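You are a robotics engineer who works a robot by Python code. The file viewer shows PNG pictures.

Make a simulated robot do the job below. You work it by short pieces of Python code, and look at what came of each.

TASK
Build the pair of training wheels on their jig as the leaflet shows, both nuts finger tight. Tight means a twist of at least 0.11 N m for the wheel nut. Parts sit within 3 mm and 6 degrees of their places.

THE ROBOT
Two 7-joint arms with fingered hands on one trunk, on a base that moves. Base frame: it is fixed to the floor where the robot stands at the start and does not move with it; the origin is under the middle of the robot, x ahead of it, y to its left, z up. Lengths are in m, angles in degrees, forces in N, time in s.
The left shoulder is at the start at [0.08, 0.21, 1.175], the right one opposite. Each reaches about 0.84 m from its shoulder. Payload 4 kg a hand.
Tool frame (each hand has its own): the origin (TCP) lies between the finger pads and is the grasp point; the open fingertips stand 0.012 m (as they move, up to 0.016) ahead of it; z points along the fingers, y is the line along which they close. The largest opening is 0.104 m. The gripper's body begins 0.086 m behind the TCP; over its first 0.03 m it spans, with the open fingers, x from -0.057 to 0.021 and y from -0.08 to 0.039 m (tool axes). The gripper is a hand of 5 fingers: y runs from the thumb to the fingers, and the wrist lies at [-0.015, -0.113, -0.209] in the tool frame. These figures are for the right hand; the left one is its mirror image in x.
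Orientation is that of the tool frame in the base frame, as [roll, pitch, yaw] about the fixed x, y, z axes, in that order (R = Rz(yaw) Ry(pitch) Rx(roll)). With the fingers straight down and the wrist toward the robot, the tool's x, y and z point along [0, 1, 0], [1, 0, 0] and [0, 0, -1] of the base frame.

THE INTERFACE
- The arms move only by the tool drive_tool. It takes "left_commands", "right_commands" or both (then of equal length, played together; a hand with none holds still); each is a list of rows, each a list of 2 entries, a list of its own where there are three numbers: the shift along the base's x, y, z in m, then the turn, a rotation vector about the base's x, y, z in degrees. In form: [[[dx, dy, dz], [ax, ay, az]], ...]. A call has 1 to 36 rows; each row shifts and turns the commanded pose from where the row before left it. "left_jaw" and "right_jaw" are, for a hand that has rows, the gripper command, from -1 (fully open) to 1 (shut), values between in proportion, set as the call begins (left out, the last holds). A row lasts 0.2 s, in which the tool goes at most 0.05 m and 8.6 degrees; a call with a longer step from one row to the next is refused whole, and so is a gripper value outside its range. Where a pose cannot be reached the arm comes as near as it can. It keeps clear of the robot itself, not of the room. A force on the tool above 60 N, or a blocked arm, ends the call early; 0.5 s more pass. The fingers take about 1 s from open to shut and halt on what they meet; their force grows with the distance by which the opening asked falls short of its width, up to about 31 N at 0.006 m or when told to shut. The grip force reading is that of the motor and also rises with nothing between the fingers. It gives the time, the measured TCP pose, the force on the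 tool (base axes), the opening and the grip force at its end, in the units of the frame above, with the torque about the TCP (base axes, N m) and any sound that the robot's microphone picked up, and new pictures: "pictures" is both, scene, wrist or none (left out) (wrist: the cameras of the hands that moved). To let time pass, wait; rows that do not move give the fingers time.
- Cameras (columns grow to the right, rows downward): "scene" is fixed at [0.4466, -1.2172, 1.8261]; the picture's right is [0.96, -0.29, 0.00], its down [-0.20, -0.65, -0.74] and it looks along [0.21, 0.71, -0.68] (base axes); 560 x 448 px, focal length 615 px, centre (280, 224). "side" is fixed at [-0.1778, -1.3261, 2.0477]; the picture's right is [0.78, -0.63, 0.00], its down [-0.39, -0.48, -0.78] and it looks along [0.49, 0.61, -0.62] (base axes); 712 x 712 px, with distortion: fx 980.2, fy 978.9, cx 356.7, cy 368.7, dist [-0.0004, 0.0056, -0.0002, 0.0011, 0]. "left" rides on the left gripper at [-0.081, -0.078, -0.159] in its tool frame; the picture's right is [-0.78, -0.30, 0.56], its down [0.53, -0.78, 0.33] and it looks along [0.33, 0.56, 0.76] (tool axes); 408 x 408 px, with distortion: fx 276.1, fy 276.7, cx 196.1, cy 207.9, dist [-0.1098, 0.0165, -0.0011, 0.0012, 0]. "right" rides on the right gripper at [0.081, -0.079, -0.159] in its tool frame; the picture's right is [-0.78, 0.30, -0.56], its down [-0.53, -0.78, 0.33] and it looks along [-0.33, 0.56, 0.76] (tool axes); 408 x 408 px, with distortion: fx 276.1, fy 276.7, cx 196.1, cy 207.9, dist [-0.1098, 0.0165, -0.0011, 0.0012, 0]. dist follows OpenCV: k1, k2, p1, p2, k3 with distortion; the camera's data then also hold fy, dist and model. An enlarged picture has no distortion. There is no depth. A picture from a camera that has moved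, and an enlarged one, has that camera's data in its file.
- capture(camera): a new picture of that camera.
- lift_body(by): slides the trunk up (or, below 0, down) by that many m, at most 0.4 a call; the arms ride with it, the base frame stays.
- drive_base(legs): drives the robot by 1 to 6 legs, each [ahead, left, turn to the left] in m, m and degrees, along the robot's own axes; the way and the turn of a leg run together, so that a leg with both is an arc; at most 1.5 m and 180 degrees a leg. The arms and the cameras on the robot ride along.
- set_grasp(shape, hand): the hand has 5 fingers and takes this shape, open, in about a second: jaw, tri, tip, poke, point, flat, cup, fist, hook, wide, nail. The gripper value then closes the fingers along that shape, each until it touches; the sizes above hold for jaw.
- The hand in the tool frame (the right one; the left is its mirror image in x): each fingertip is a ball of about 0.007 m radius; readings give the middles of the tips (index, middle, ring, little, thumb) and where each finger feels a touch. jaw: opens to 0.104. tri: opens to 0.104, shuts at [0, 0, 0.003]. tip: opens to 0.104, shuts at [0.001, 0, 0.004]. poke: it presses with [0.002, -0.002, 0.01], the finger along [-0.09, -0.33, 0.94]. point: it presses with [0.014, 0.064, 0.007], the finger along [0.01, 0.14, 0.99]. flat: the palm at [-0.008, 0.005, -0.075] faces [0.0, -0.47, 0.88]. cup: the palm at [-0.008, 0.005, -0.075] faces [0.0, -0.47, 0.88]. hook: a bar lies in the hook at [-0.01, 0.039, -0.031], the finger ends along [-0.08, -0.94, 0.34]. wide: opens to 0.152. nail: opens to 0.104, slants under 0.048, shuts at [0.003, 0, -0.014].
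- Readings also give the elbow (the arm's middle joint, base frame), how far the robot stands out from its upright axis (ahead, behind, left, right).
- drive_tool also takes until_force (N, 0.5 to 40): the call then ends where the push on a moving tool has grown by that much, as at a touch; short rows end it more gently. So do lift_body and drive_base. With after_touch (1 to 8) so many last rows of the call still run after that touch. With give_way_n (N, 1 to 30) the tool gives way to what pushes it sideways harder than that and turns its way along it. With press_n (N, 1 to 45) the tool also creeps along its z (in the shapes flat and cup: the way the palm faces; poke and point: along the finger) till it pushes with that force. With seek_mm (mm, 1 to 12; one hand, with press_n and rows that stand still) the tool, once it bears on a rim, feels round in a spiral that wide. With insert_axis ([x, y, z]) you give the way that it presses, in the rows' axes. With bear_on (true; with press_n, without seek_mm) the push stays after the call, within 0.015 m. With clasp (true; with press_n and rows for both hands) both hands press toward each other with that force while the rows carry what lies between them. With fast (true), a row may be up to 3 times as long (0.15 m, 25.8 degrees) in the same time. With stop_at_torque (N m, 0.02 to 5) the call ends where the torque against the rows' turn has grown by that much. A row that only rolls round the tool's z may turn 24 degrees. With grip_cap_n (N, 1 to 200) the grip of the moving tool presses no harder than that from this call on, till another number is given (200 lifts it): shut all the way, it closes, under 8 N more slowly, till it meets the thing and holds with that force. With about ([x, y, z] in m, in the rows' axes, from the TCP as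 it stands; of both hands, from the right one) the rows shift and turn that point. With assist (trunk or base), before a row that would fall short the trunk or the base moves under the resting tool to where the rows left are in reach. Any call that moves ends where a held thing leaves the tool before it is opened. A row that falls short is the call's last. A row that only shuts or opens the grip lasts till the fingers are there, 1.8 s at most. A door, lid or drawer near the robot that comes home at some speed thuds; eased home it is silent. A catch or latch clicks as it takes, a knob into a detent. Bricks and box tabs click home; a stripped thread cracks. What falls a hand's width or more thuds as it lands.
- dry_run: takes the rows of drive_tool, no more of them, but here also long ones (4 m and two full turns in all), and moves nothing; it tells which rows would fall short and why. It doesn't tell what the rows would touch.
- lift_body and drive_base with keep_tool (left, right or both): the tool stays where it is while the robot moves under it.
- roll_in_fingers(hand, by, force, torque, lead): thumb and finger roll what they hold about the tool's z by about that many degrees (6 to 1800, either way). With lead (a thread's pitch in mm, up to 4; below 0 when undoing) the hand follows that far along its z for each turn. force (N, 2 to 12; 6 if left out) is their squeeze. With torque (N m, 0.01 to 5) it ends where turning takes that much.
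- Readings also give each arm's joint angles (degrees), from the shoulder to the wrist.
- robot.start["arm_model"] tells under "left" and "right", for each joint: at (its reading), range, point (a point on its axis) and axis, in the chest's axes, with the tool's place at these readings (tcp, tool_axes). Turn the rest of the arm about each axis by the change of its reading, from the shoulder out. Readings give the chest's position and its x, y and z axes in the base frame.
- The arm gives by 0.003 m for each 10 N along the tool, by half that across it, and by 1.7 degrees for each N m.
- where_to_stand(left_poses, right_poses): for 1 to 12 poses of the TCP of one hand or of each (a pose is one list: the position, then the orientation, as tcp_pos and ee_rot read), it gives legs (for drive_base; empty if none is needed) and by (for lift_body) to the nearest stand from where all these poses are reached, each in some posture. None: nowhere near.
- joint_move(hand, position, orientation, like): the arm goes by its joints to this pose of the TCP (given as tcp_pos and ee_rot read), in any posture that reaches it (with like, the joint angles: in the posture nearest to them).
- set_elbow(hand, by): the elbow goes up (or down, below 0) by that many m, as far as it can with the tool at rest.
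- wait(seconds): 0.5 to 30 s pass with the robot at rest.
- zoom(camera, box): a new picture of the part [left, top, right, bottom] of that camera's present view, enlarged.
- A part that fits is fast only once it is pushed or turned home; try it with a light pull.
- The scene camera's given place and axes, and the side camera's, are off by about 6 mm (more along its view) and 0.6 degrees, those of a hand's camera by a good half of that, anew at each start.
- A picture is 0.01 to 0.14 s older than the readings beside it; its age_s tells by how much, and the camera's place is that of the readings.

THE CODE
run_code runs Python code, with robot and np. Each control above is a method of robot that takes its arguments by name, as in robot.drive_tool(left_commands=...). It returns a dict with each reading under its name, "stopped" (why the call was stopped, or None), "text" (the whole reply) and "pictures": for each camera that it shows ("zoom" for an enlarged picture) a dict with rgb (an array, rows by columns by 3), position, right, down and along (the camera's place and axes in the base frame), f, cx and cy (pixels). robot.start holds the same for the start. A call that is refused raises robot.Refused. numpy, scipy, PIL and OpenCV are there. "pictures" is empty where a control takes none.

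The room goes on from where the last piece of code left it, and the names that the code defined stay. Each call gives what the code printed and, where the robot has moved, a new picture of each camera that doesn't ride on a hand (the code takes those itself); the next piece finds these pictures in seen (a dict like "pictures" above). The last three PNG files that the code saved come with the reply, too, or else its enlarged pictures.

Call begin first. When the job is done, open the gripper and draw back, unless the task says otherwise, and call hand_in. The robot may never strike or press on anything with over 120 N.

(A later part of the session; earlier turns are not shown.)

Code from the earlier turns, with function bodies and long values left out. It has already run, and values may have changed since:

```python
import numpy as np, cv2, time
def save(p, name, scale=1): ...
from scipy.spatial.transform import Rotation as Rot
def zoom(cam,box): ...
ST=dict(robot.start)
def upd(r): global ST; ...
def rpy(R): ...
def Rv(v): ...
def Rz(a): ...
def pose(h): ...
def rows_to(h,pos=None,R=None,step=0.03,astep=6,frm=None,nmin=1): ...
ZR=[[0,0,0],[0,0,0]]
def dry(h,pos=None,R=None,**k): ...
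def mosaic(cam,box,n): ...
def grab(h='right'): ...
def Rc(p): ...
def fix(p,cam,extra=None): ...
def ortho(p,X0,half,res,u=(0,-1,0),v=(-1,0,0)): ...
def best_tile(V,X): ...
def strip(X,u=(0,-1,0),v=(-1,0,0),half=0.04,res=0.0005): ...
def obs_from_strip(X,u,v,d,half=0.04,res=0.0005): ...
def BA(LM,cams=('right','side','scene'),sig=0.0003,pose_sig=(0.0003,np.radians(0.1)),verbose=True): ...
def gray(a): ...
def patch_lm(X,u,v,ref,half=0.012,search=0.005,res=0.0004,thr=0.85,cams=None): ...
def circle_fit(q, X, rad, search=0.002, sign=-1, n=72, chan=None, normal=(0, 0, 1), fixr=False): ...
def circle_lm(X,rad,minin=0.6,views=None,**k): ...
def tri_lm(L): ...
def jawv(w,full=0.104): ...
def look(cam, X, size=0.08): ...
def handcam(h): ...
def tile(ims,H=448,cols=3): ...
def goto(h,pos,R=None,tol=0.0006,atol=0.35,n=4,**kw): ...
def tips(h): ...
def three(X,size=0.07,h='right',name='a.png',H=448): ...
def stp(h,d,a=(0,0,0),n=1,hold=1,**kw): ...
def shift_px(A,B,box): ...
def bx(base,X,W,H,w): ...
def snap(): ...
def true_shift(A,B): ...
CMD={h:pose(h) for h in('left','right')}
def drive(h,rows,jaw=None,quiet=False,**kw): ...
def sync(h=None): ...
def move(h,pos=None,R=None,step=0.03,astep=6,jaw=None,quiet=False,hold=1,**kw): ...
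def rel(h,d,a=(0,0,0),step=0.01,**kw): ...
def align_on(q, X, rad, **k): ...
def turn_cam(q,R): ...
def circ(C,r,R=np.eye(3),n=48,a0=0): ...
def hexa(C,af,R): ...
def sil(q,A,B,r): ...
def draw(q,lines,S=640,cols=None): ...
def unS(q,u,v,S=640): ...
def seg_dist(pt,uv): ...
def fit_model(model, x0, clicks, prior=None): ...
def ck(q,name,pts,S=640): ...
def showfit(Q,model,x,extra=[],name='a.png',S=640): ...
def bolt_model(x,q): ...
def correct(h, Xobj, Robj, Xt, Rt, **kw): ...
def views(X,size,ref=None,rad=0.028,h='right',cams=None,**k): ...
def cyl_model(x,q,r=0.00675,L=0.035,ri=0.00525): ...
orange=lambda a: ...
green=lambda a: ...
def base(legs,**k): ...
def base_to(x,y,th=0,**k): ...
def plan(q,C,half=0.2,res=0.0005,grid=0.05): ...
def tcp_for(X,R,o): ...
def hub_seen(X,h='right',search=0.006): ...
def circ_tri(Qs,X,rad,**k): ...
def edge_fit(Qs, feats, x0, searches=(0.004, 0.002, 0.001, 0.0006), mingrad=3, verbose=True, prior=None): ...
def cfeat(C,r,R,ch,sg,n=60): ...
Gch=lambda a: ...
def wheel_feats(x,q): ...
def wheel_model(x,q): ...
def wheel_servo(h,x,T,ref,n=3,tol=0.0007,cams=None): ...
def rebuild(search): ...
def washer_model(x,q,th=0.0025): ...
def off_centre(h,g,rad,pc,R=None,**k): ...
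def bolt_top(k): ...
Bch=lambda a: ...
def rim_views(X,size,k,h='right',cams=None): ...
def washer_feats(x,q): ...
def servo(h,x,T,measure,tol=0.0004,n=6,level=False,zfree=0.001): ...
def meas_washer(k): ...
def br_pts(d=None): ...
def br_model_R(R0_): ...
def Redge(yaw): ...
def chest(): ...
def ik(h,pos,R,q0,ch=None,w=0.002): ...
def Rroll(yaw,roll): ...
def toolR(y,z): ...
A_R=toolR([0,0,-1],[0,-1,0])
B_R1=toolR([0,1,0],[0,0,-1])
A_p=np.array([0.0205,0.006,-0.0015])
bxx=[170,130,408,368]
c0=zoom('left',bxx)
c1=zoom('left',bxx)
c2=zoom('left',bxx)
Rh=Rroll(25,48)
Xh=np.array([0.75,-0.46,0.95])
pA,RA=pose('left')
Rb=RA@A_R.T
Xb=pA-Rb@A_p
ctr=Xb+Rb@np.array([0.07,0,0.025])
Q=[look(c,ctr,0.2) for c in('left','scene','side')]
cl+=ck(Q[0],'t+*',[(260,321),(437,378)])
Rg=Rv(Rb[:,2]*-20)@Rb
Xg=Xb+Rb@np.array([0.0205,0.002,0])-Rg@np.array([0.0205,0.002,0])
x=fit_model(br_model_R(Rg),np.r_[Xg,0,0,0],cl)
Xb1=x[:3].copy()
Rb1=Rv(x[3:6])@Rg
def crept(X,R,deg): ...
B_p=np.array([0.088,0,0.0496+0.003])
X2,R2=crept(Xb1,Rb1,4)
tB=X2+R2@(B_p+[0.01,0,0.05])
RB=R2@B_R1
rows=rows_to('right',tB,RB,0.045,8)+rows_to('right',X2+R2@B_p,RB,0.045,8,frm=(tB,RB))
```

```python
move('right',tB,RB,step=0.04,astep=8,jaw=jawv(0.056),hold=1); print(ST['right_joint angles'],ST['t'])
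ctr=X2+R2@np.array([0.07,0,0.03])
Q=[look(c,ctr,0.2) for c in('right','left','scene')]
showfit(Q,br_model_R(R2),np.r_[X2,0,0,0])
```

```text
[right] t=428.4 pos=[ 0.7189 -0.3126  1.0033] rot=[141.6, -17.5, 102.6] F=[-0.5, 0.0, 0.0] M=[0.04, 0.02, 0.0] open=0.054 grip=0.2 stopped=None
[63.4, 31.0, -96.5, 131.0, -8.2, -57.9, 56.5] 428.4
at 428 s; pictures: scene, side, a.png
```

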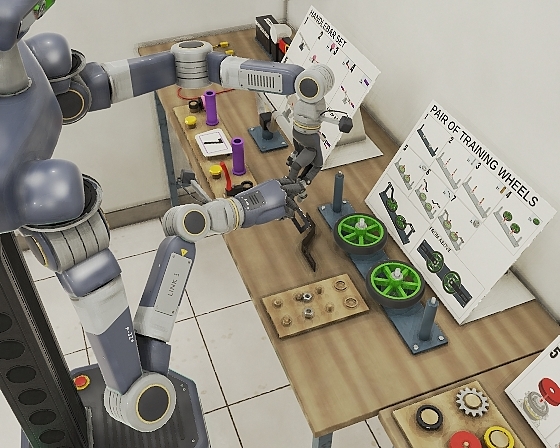

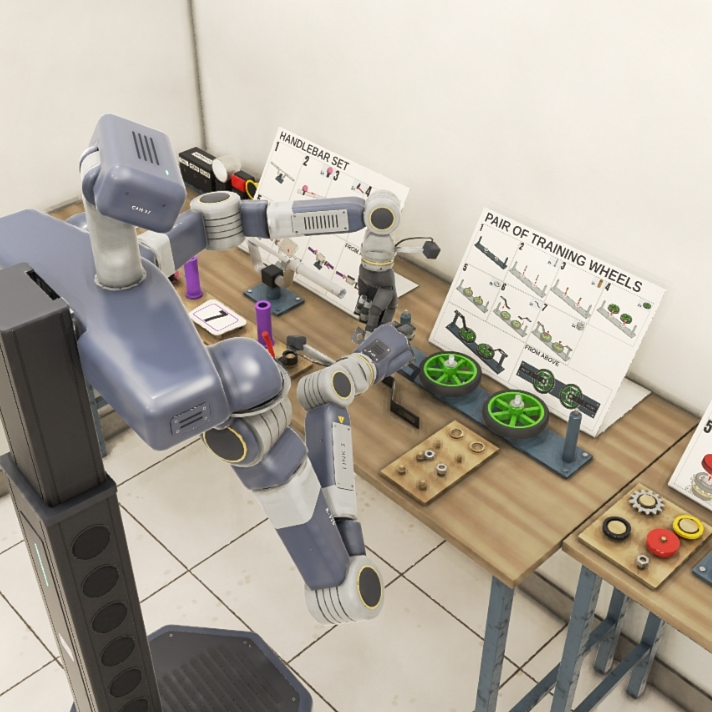

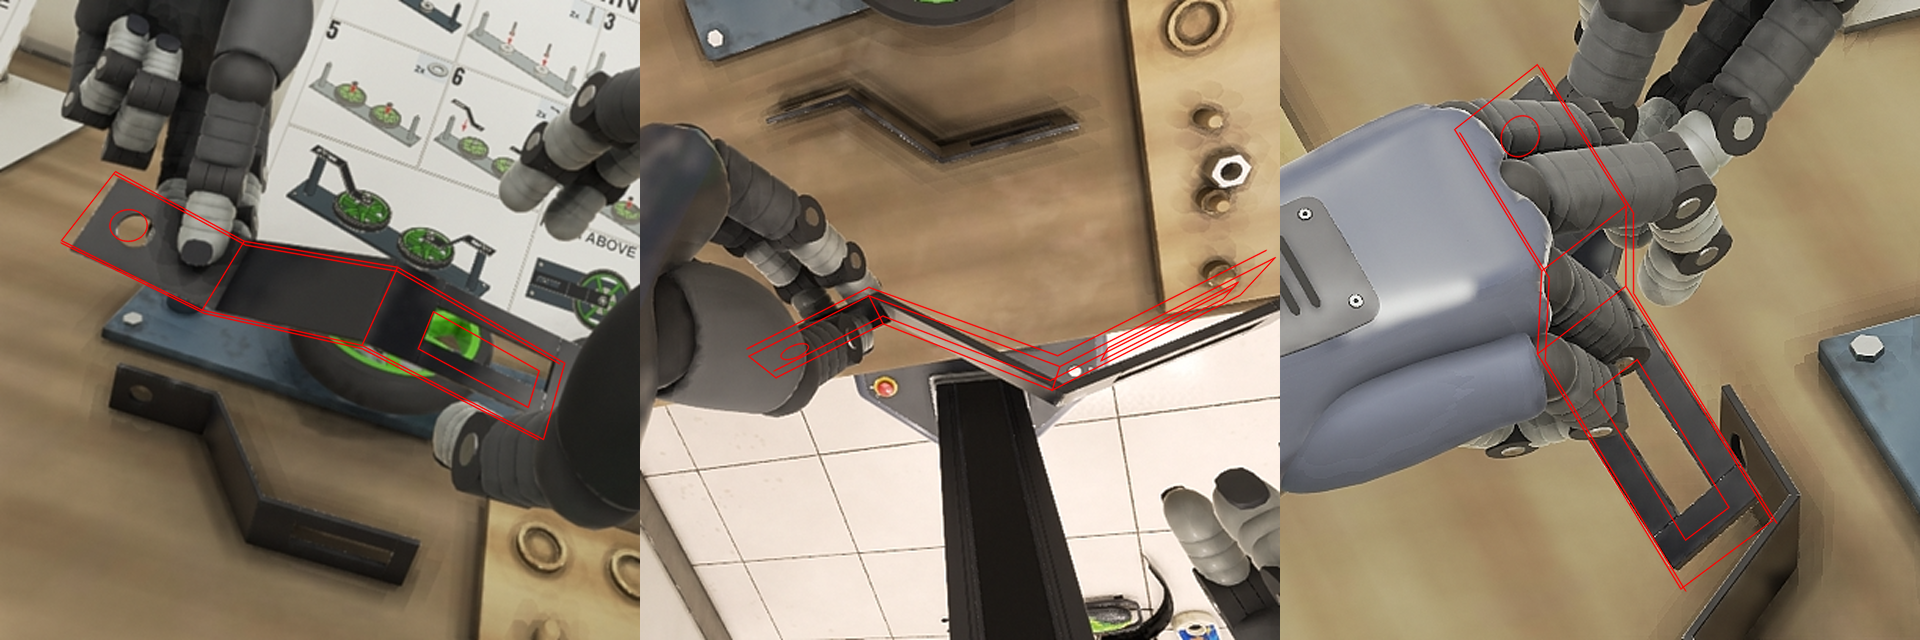

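```python
print(ST['left_fingertips'],ST.get('left_touch'),ST['left_finger_force'],ST['left_ft_force'])
cl=ck(Q[0],'t+*',[(117,176),(408,268)])+ck(Q[0],'t-*',[(70,248),(217,313),(372,342)])+ck(Q[0],'hc*',[(134,229)])+ck(Q[0],'slot*',[(443,308),(429,340)])
cl+=ck(Q[1],'t+*',[(231,295),(414,392)])+ck(Q[1],'t+',[(560,336),(630,305)])
cl+=ck(Q[2],'t+*',[(260,75),(483,500)])+ck(Q[2],'t-*',[(392,567)])+ck(Q[2],'slot*',[(436,474),(396,513)])
Rg=R2@Rv([0,-9,0]); Xg=X2+R2@np.array([0.0205,0.002,0])-Rg@np.array([0.0205,0.002,0])
x=fit_model(br_model_R(Rg),np.r_[Xg,0,0,0],cl); Xb1=x[:3].copy(); Rb1=Rv(x[3:6])@Rg; tb1=ST['t']
pA,RA=pose('left'); Rb=RA@A_R.T
print(Xb1,'turn in A grip',Rot.from_matrix(Rb.T@Rb1).as_rotvec(degrees=True),'pinch at',Rb1.T@(pA+RA@np.array([0,-0.0015,0.0035])-Xb1)*1000)
print('A tips in bracket axes',(tips('left')[[0,1,4]]-Xb1)@Rb1*1000)
showfit(Q,br_model_R(Rg),x)
```

```text
[[-0.01, 0.0046, 0.0036], [0.0102, 0.003, 0.0043], [0.0244, -0.0046, -0.0658], [0.0368, -0.0063, -0.0708], [-0.0009, -0.0072, 0.0023]] [[-0.0109, -0.0001, 0.0038], [0.0096, -0.0003, 0.0037], None, None, [-0.0011, -0.0029, 0.0024]] 21.7 [-0.3, 0.6, -0.2]
rms mm 1.622 max 5.73
[ 0.7566 -0.1876  0.9555] turn in A grip [  0.2028   0.692  -18.0051] pinch at [20.0327  3.1819 -0.4284]
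A tips in bracket axes [[29.649   6.1682 -6.4142]
 [10.6361 -0.7391 -5.0393]
 [20.4468  4.6104  5.2749]]
at 428 s; pictures: a.png
```

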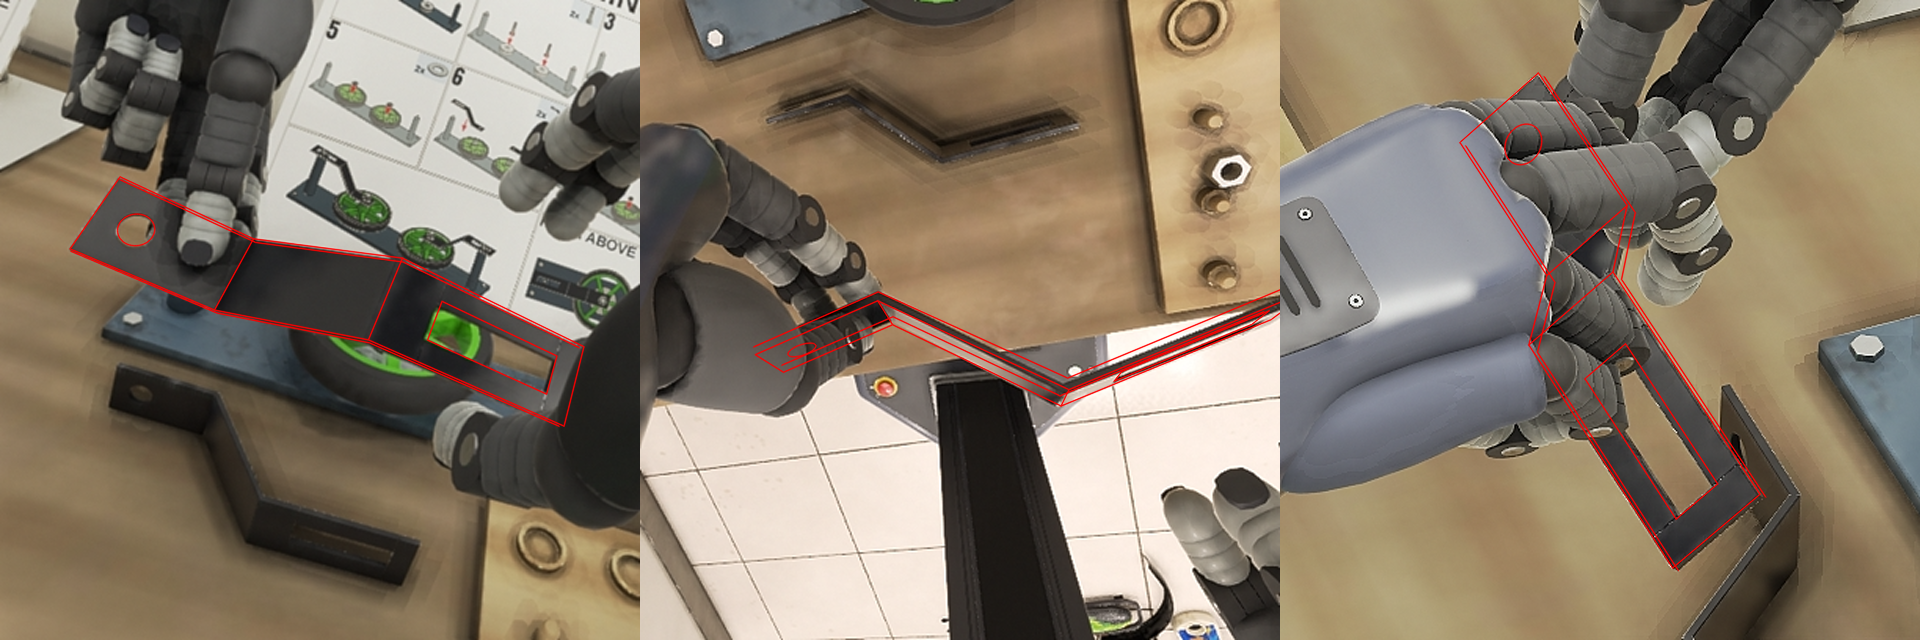

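```python
X2,R2=crept(Xb1,Rb1,1.5)
RB=R2@B_R1
move('right',X2+R2@(B_p+[0,0,0.02]),RB,step=0.02,hold=0,quiet=True)
move('right',X2+R2@B_p,RB,step=0.01,hold=1)
print('B tips in bracket axes',(tips('right')[[0,1,4]]-X2)@R2*1000)
ctr=X2+R2@np.array([0.08,0,0.04])
Q=[look(c,ctr,0.16) for c in('right','left','scene')]
showfit(Q,br_model_R(R2),np.r_[X2,0,0,0])
```

```text
[right] t=430.2 pos=[ 0.7413 -0.2858  0.9744] rot=[139.5, -13.5, 101.1] F=[-0.6, -0.3, -0.8] M=[-0.02, 0.02, 0.02] open=0.054 grip=0.0 stopped=None
B tips in bracket axes [[ 77.6384  35.3706  48.6735]
 [ 95.2378  35.4211  48.2508]
 [ 86.1435 -35.705   49.2876]]
at 430 s; pictures: scene, side, a.png
```

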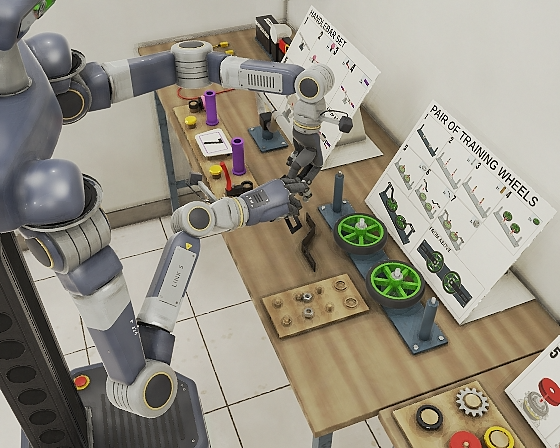

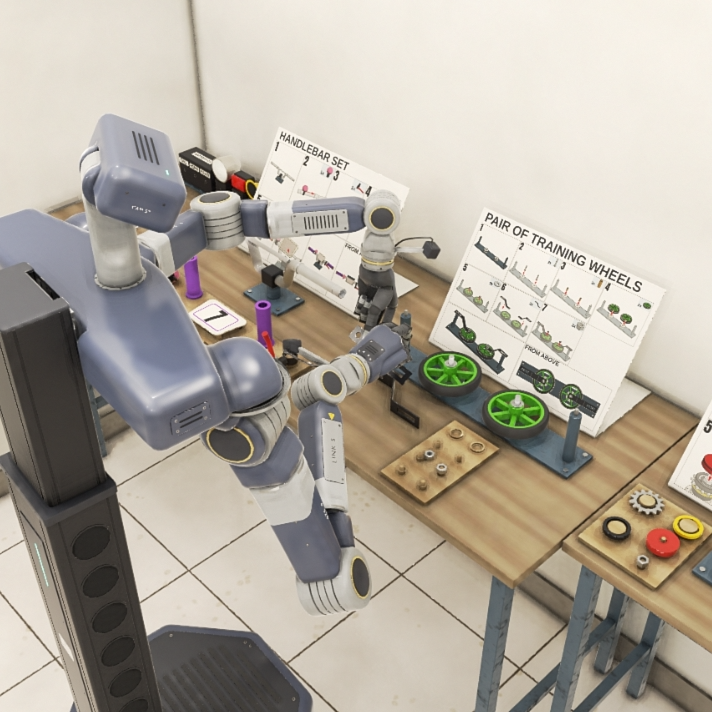

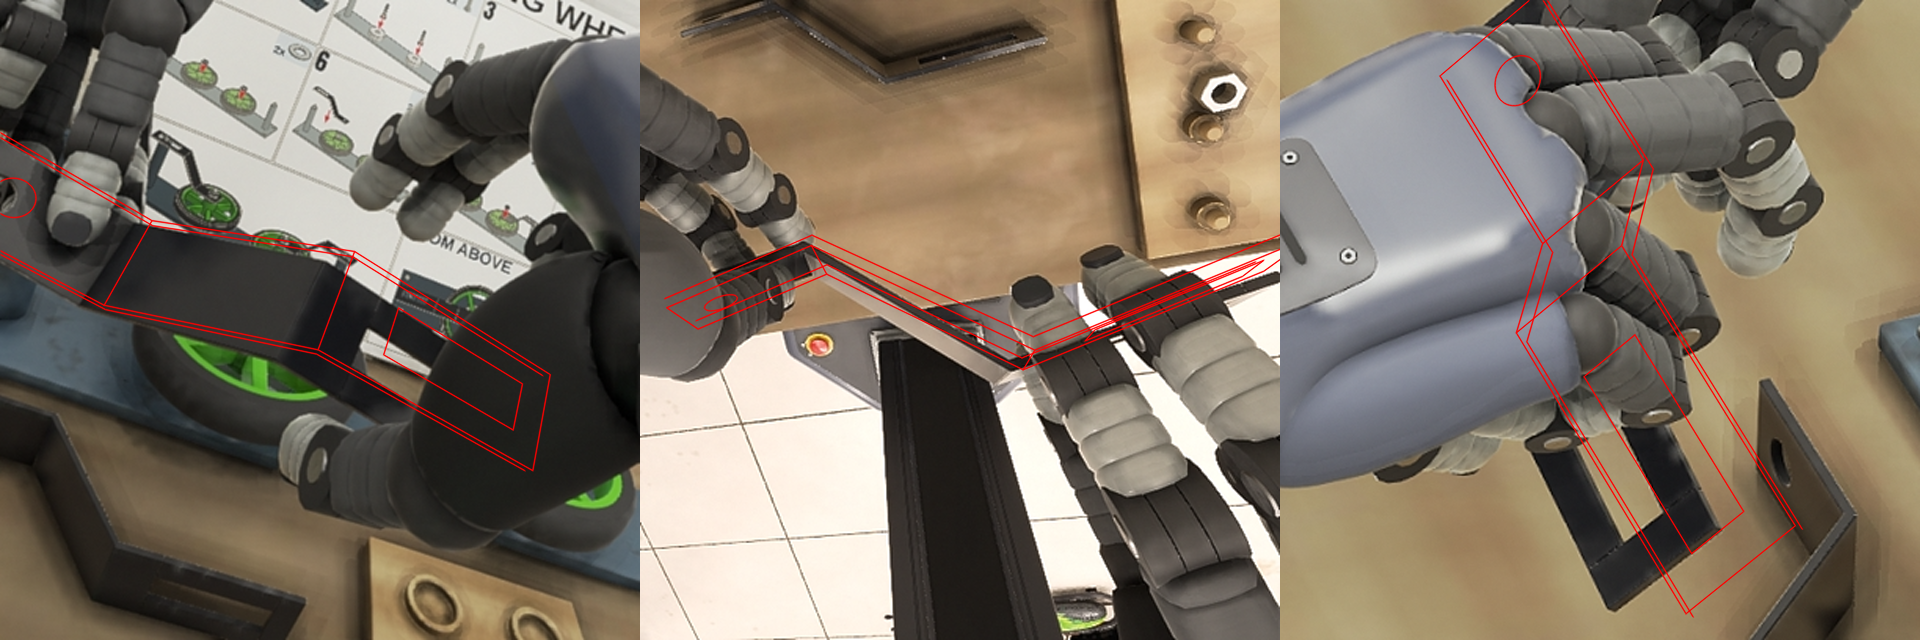

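```python
print(ST['left_fingertips'],ST.get('left_touch'),ST['left_finger_force'],ST.get('right_touch'))
cl=ck(Q[0],'t+*',[(335,262)])+ck(Q[0],'t-*',[(92,303),(298,357)])+ck(Q[0],'slot*',[(384,304),(361,343)])+ck(Q[0],'t-',[(20,262)])+ck(Q[0],'t+',[(20,153)])
cl+=ck(Q[1],'t+*',[(165,250),(377,368)])+ck(Q[1],'t+',[(480,337),(630,287)])
cl+=ck(Q[2],'t+*',[(442,531)])+ck(Q[2],'t-*',[(332,609)])+ck(Q[2],'slot*',[(388,510),(341,545)])
Rg=R2@Rv([0,-3,-6]); Xg=X2+R2@np.array([0.0205,0.002,0])-Rg@np.array([0.0205,0.002,0])
x=fit_model(br_model_R(Rg),np.r_[Xg,0,0,0],cl); Xb1=x[:3].copy(); Rb1=Rv(x[3:6])@Rg; tb1=ST['t']
pA,RA=pose('left'); Rb=RA@A_R.T
print(Xb1,'turn in A grip',Rot.from_matrix(Rb.T@Rb1).as_rotvec(degrees=True),'pinch at',Rb1.T@(pA+RA@np.array([0,-0.0015,0.0035])-Xb1)*1000)
print('A tips in bracket axes',(tips('left')[[0,1,4]]-Xb1)@Rb1*1000)
print('B tips in bracket axes',(tips('right')[[0,1,4]]-Xb1)@Rb1*1000)
showfit(Q,br_model_R(Rg),x)
```

```text
[[-0.0097, 0.0042, 0.0033], [0.0119, 0.0054, 0.0041], [0.0244, -0.0046, -0.0658], [0.0368, -0.0063, -0.0708], [0.0023, -0.0083, 0.0016]] [[-0.0097, -0.0002, 0.004], [0.0127, 0.0009, 0.0038], None, None, [0.0025, -0.0036, 0.0028]] 22.2 [[0.0071, 0.0102, 0.0048], [-0.0058, 0.0087, 0.0043], None, None, [-0.0005, -0.0122, 0.0037]]
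rms mm 1.573 max 5.41
[ 0.7586 -0.1839  0.9555] turn in A grip [ -0.9585  -2.6317 -24.397 ] pinch at [22.5703  1.8312 -0.1104]
A tips in bracket axes [[31.0378  6.0596 -6.1966]
 [11.661  -3.5876 -6.5296]
 [20.0209  2.566   6.825 ]]
B tips in bracket axes [[ 80.5723  40.5322  46.5938]
 [ 98.0528  42.026   45.1373]
 [ 94.8471 -29.6115  45.8455]]
at 430 s; pictures: a.png
```

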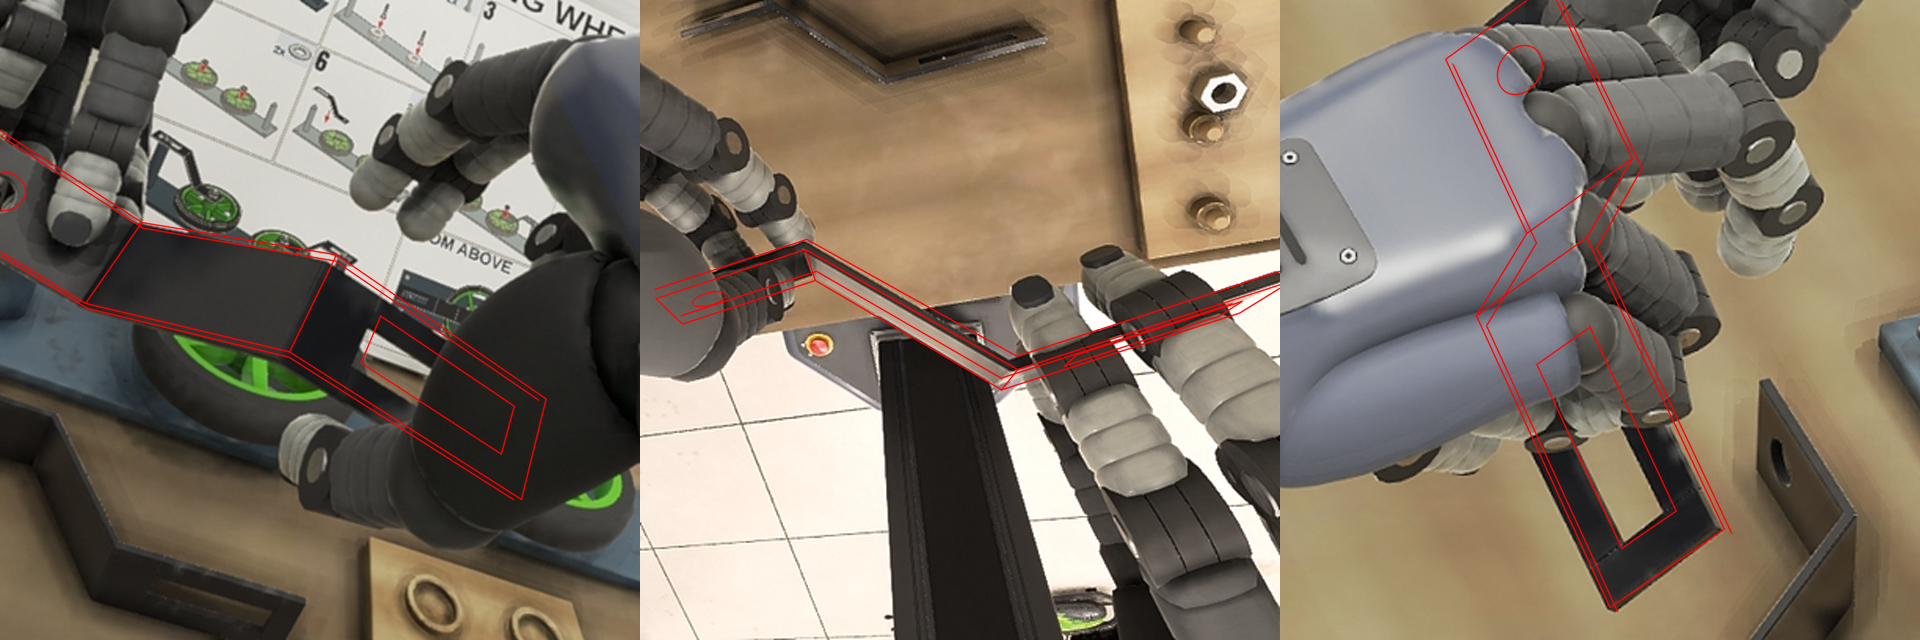

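```python
X2,R2=crept(Xb1,Rb1,1.0)
B_p=np.array([0.088,0,0.0496+0.0025])
move('right',X2+R2@B_p,R2@B_R1,step=0.02,astep=8.5,hold=1)
print('B tips in bracket axes',(tips('right')[[0,1,4]]-X2)@R2*1000, ST['left_fingertips'])
ctr=X2+R2@np.array([0.08,0,0.04])
Q=[look(c,ctr,0.16) for c in('right','left','scene')]
showfit(Q,br_model_R(R2),np.r_[X2,0,0,0])
```

```text
[right] t=431.1 pos=[ 0.7353 -0.2809  0.9733] rot=[141.6, -14.5, 93.9] F=[-0.3, -1.0, 0.1] M=[-0.01, -0.04, 0.0] open=0.054 grip=0.1 stopped=None
B tips in bracket axes [[ 78.9057  36.7716  47.3099]
 [ 96.5068  36.7148  46.966 ]
 [ 86.9704 -34.3566  47.7421]] [[-0.0083, 0.0052, 0.004], [0.014, 0.0026, 0.0027], [0.0244, -0.0046, -0.0658], [0.0368, -0.0063, -0.0708], [0.0024, -0.0081, 0.0032]]
at 431 s; pictures: scene, side, a.png
```

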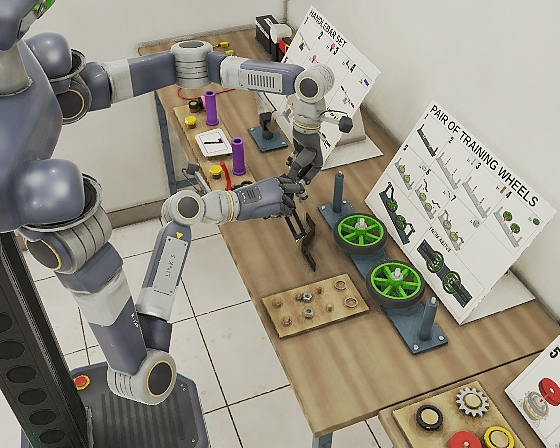

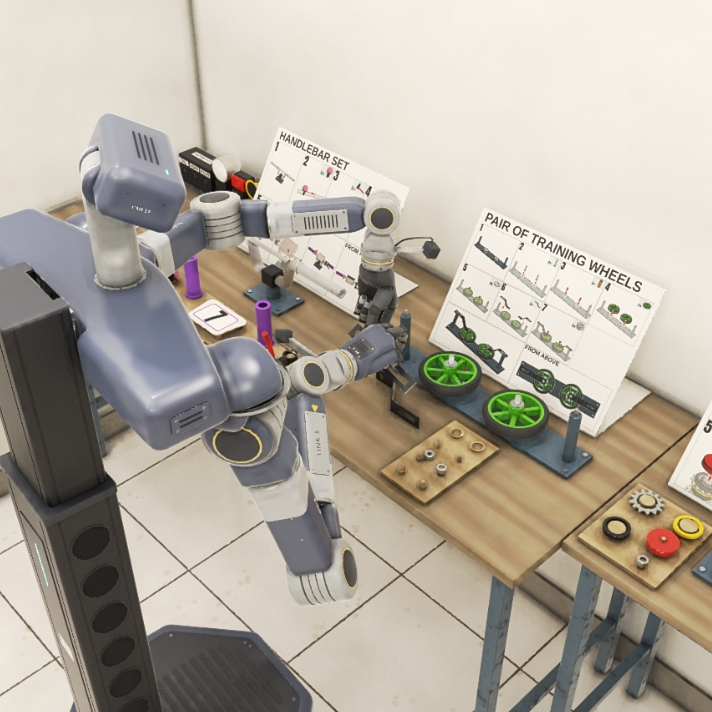

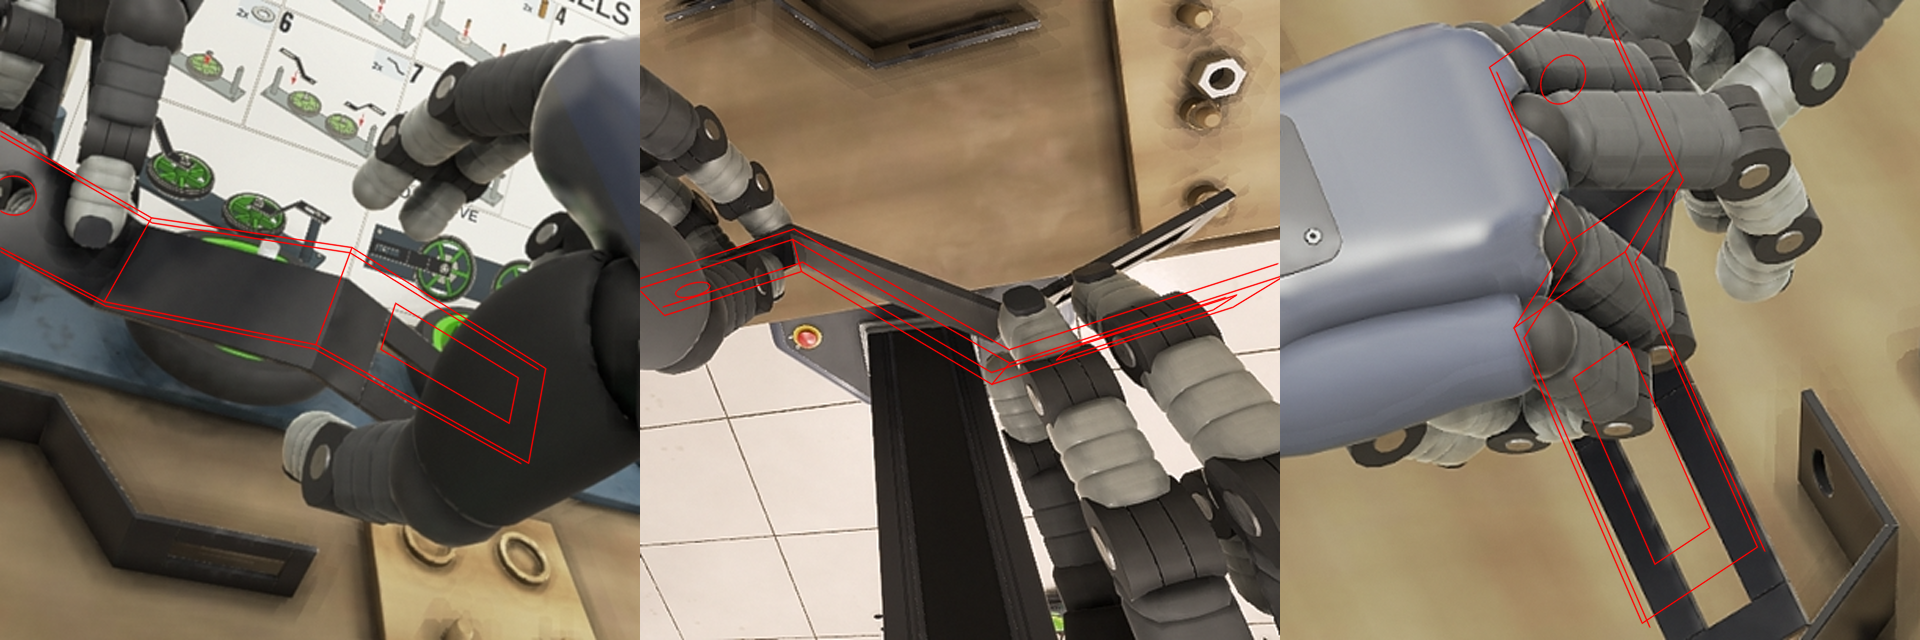

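```python
cl=ck(Q[0],'t+*',[(344,277)])+ck(Q[0],'t-*',[(100,303),(306,367)])+ck(Q[0],'slot*',[(367,353)])+ck(Q[0],'hc*',[(15,193)])+ck(Q[0],'t+',[(250,247),(420,332)])+ck(Q[0],'t-',[(370,405)])
cl+=ck(Q[1],'t+*',[(156,237),(591,198)])+ck(Q[1],'t+',[(460,265),(300,292)])
cl+=ck(Q[2],'t+*',[(522,618)])+ck(Q[2],'t+',[(410,380),(503,582)])+ck(Q[2],'t-',[(320,485),(385,630)])+ck(Q[2],'slot*',[(470,600),(420,633)])
Rg=R2@Rv([0,12,-1]); Xg=X2+R2@np.array([0.0205,0.002,0])-Rg@np.array([0.0205,0.002,0])
x=fit_model(br_model_R(Rg),np.r_[Xg,0,0,0],cl); Xb1=x[:3].copy(); Rb1=Rv(x[3:6])@Rg; tb1=ST['t']
pA,RA=pose('left'); Rb=RA@A_R.T
print(Xb1,'turn in A grip',Rot.from_matrix(Rb.T@Rb1).as_rotvec(degrees=True),'pinch at',Rb1.T@(pA+RA@np.array([0,-0.0015,0.0035])-Xb1)*1000)
print('A tips in bracket axes',(tips('left')[[0,1,4]]-Xb1)@Rb1*1000, ST.get('left_touch'),ST['left_finger_force'])
print('B tips in bracket axes',(tips('right')[[0,1,4]]-Xb1)@Rb1*1000)
showfit(Q,br_model_R(Rg),x)
```

```text
rms mm 1.518 max 6.08
[ 0.7564 -0.1836  0.9597] turn in A grip [  0.1876   7.8778 -27.841 ] pinch at [25.5866  4.4334 -0.3996]
A tips in bracket axes [[33.971   8.055  -5.9329]
 [13.5051 -1.2583 -6.3236]
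 [22.4721  3.3858  5.8142]] [[-0.0079, 0.0018, 0.0037], [0.0138, -0.0008, 0.002], None, None, [0.0017, -0.0031, 0.001]] 21.4
B tips in bracket axes [[ 69.7017  38.5833  57.2393]
 [ 87.0635  39.2631  60.0719]
 [ 80.7666 -32.1388  57.8767]]
at 431 s; pictures: a.png
```

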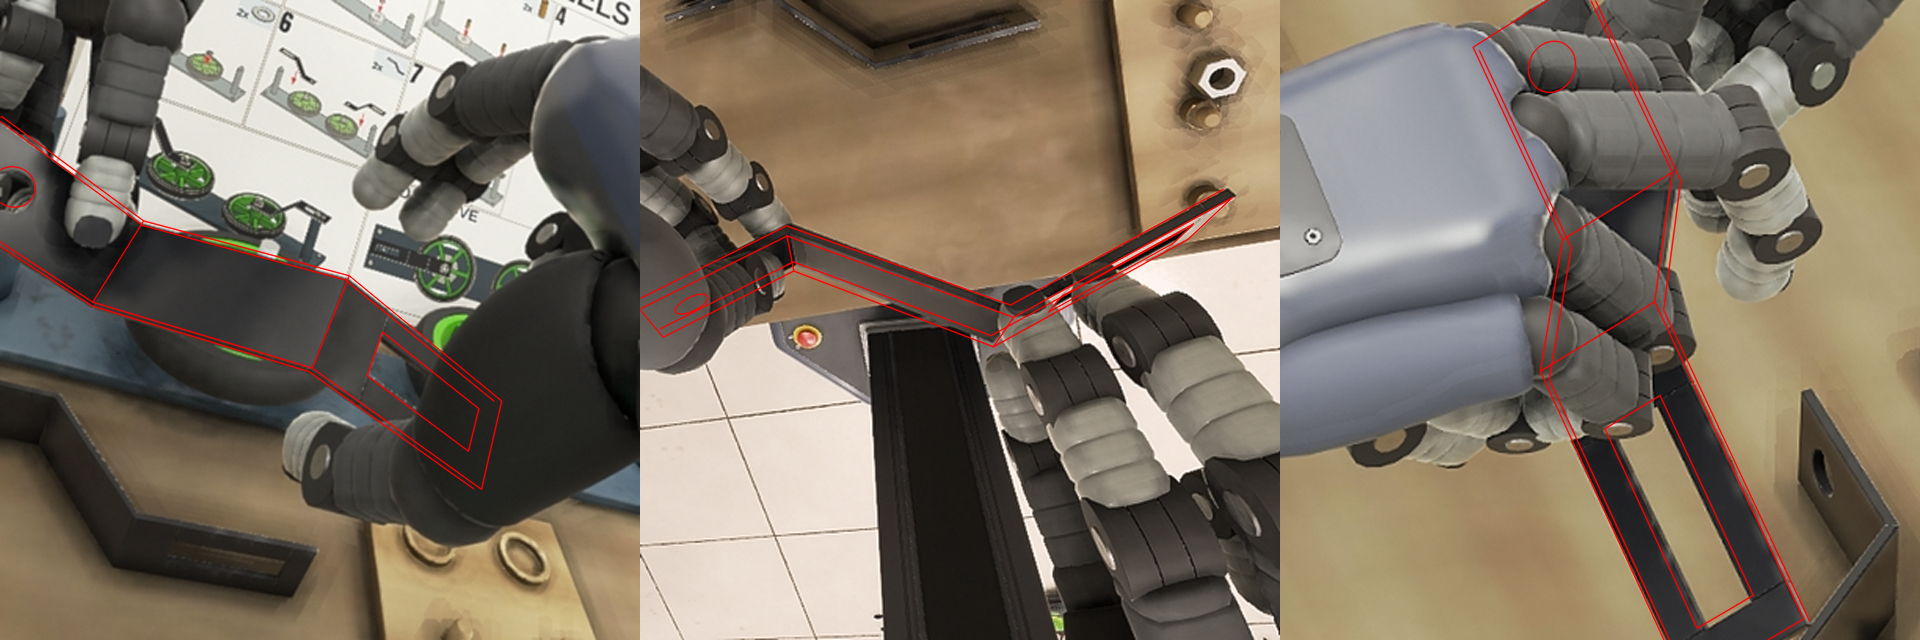

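```python
X2,R2=crept(Xb1,Rb1,2.0)
B_p=np.array([0.087,0,0.0496+0.0005])
RB=R2@Rv([0,-3,0])@B_R1
move('right',X2+R2@B_p,RB,step=0.02,astep=8.5,hold=0)
r=drive('right',[ZR]*3,jaw=1,grip_cap_n=14); print(ST['right_fingertips'],ST.get('right_touch')); print(ST['left_fingertips'],ST['left_ft_force'],ST['left_moment'])
ctr=X2+R2@np.array([0.08,0,0.04])
Q=[look(c,ctr,0.16) for c in('right','left','scene')]
showfit(Q,br_model_R(R2),np.r_[X2,0,0,0])
```

```text
[right] t=431.8 pos=[ 0.7366 -0.2817  0.9582] rot=[142.7, -23.2, 95.4] F=[0.1, 0.1, 0.5] M=[0.0, -0.05, 0.02] open=0.054 grip=0.0 stopped=None
[right] t=434.5 pos=[ 0.7379 -0.2805  0.956 ] rot=[143.1, -23.1, 95.2] F=[1.4, 1.9, 0.1] M=[-0.05, 0.0, -0.06] open=0.0086 grip=13.9 stopped=None
[[0.0095, 0.0094, 0.003], [-0.0099, 0.0015, 0.0007], [-0.0247, -0.0066, -0.0592], [-0.0365, -0.0077, -0.0664], [0.0007, -0.0068, 0.0009]] [[0.0094, 0.0159, -0.0158], [-0.0094, 0.0173, -0.0197], [-0.0305, 0.0164, -0.0317], None, [0.0013, -0.0099, -0.0142]]
[[-0.004, 0.0043, 0.0029], [0.0079, 0.0047, 0.0041], [0.0244, -0.0046, -0.0658], [0.0368, -0.0063, -0.0708], [0.0036, -0.0085, 0.0018]] [-1.4, -1.9, 0.7] [0.03, -0.02, 0.0]
at 434 s; pictures: scene, side, a.png
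```

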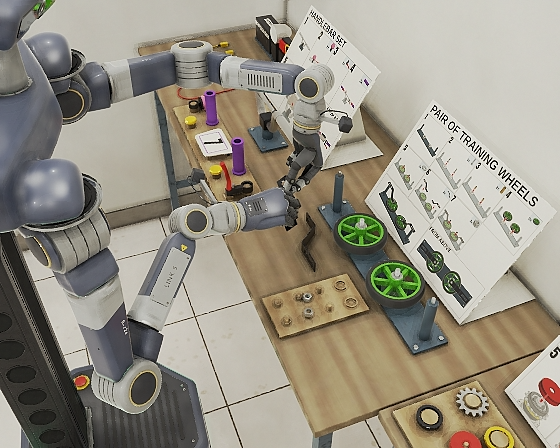

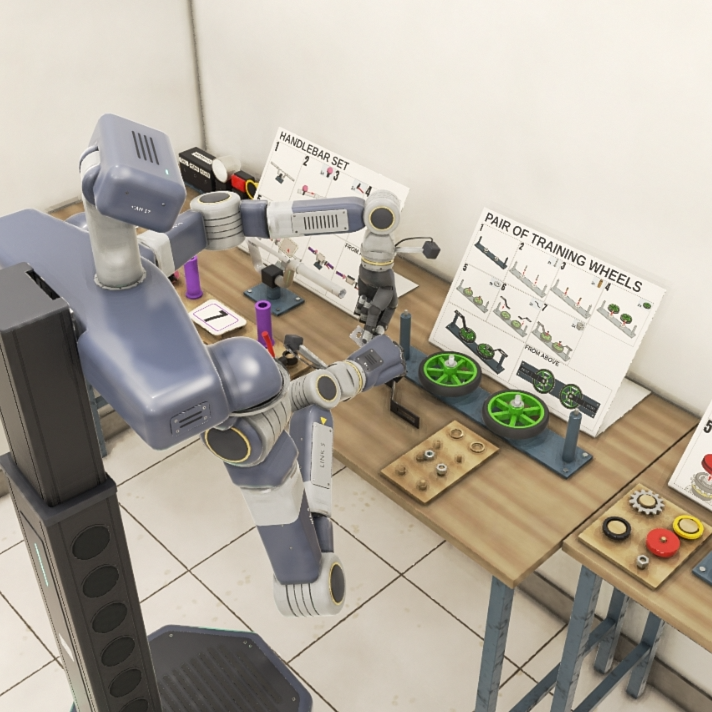

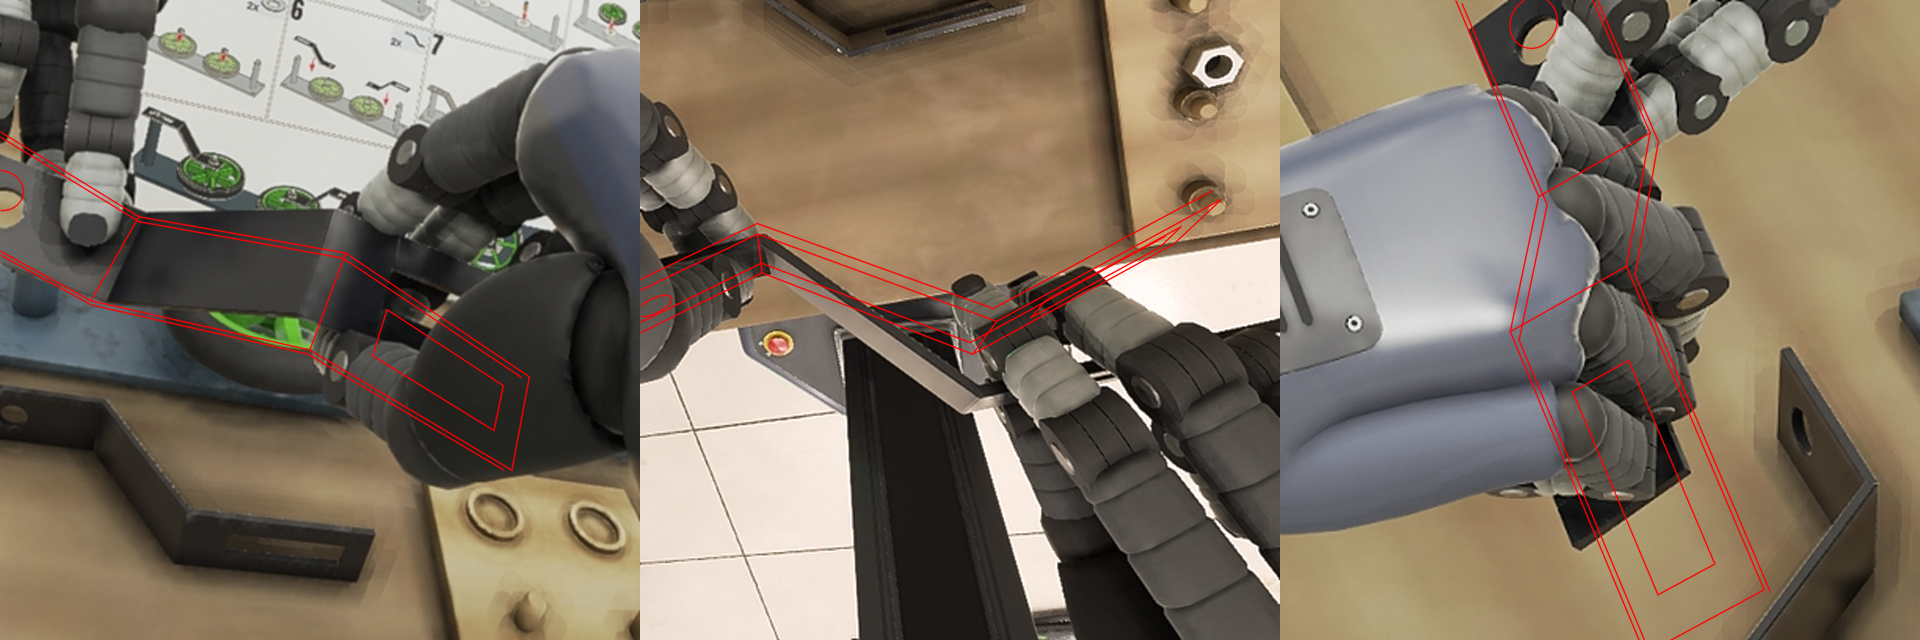

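```python
drive('left',[ZR]*3,jaw=jawv(0.035))
print(ST['right_fingertips'],ST.get('right_touch'),ST['right_finger_force'])
pA,RA=CMD['left']
rel('left',-RA[:,2]*0.045,step=0.015)
print(ST['right_fingertips'],ST.get('right_touch'),ST['right_finger_force'],ST['right_ft_force'])
ctr=X2+R2@np.array([0.06,0,0.04])
Q=[look(c,ctr,0.2) for c in('right','left','scene')]
save(np.hstack([draw(q,[]) for q in Q]),'a.png')
```

```text
[left] t=436.4 pos=[ 0.7667 -0.2047  0.9531] rot=[-131.9, 0.0, 115.3] F=[-0.5, -0.4, 0.2] M=[0.01, 0.0, 0.0] open=0.0341 grip=0.0 stopped=None
[[0.0076, 0.006, 0.0013], [-0.0091, 0.0001, 0.0017], [-0.0249, -0.005, -0.066], [-0.0362, -0.0048, -0.0712], [-0.0003, -0.0075, 0.0003]] [[0.0085, 0.0161, -0.0235], [-0.0085, 0.0196, -0.0245], [-0.0297, 0.0189, -0.0279], None, [0.0017, -0.0111, -0.0182]] 13.2
[left] t=438.0 pos=[ 0.7981 -0.192   0.9826] rot=[-131.9, 0.0, 115.3] F=[-0.1, 0.3, -0.5] M=[0.06, 0.01, -0.03] open=0.0339 grip=0.0 stopped=None
[[0.0085, 0.0037, 0.0019], [-0.0098, 0.0009, 0.0016], [-0.0249, -0.005, -0.066], [-0.0362, -0.0048, -0.0712], [0.0003, -0.0066, 0.0014]] [[0.0087, 0.0166, -0.0281], None, [-0.0278, 0.0199, -0.0295], None, [0.001, -0.0098, -0.0182]] 14.1 [1.0, 0.1, -0.6]
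at 438 s; pictures: scene, side, a.png
```

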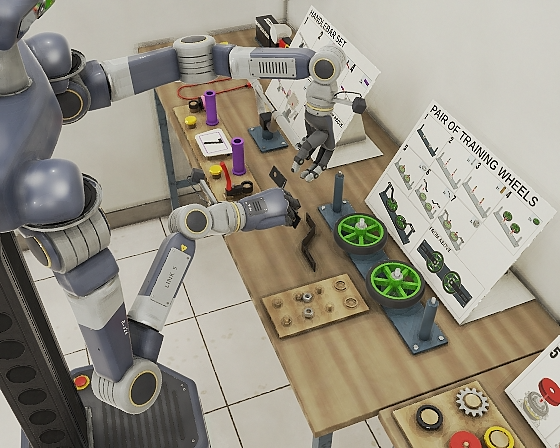

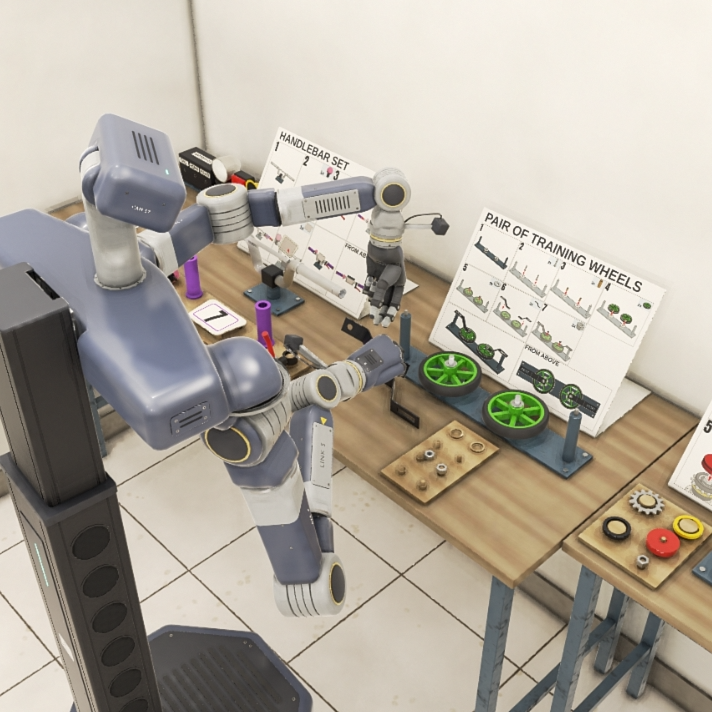

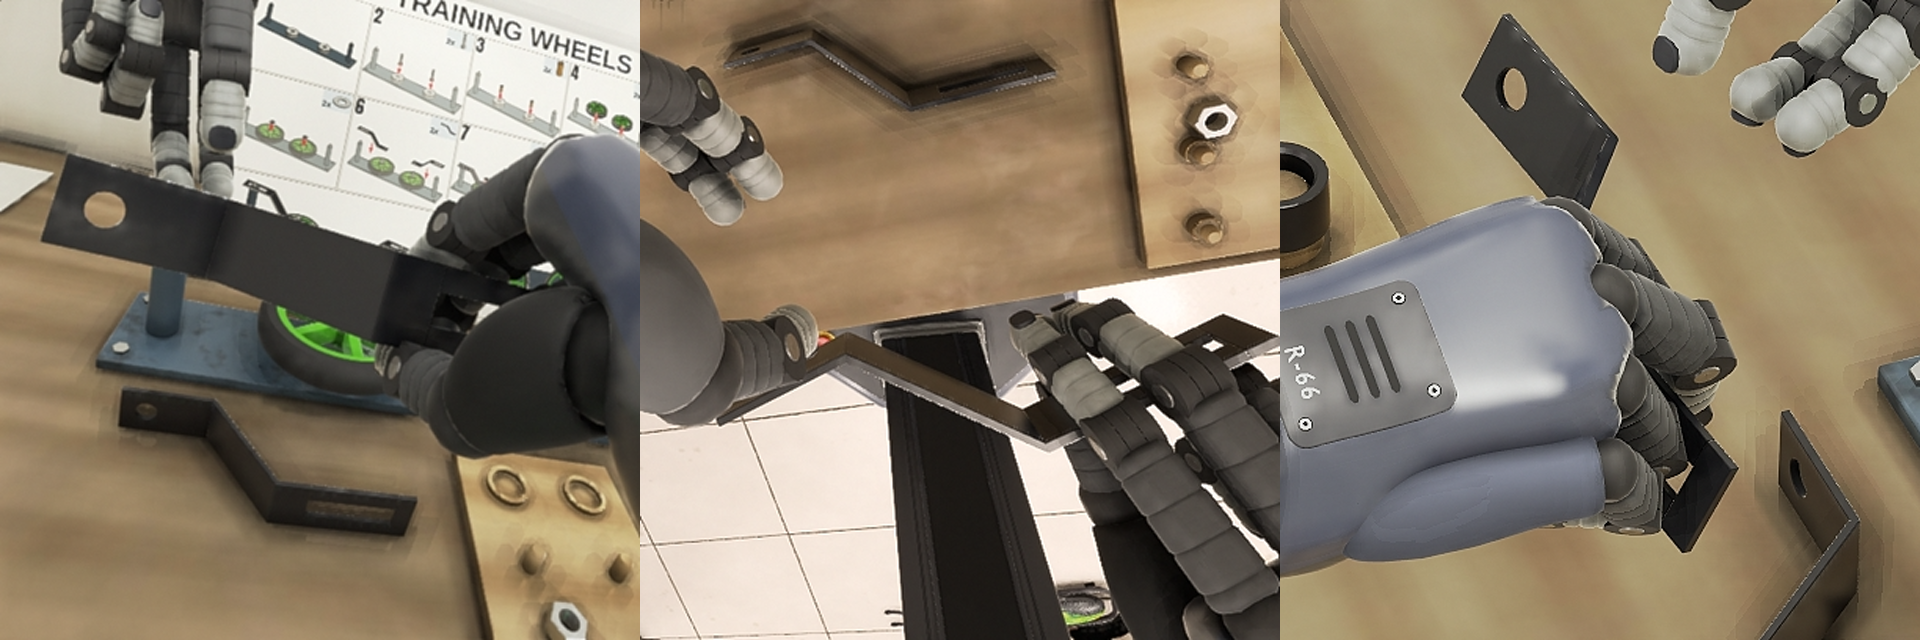

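```python
import inspect
print(pose('left'),pose('right'))
print(ST.keys())
```

```text
(array([ 0.7981, -0.192 ,  0.9826]), array([[-0.4274,  0.6038, -0.6729],
       [ 0.9041,  0.2854, -0.3181],
       [ 0.    , -0.7443, -0.6678]])) (array([ 0.7368, -0.2807,  0.959 ]), array([[-0.0834,  0.8158,  0.5724],
       [ 0.916 , -0.1634,  0.3663],
       [ 0.3923,  0.5548, -0.7336]]))
dict_keys(['stopped', 'text', 't', 'left_tcp_pos', 'left_ee_rot', 'left_ft_force', 'left_moment', 'left_opening', 'left_finger_force', 'left_shape', 'left_fingertips', 'left_joint angles', 'left_elbow', 'right_tcp_pos', 'right_ee_rot', 'right_ft_force', 'right_moment', 'right_opening', 'right_finger_force', 'right_shape', 'right_fingertips', 'right_joint angles', 'right_elbow', 'trunk travel left (down, up)', 'robot x, y, heading', 'stands out', 'chest position', 'chest axes', 'pictures', 'arm_model', "left joints allow a turn about the tool's z of", "right joints allow a turn about the tool's z of", 'left_mean force', 'right_mean force', 'right_touch', 'stopped in row 11 (right hand)', 'stopped in row 12 (right hand)', 'stopped in row 18 (right hand)', 'left_touch', 'stopped in row 17 (left hand)', 'stopped in row 20 (left hand)'])
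at 438 s; pictures: none, as the robot has not moved
```

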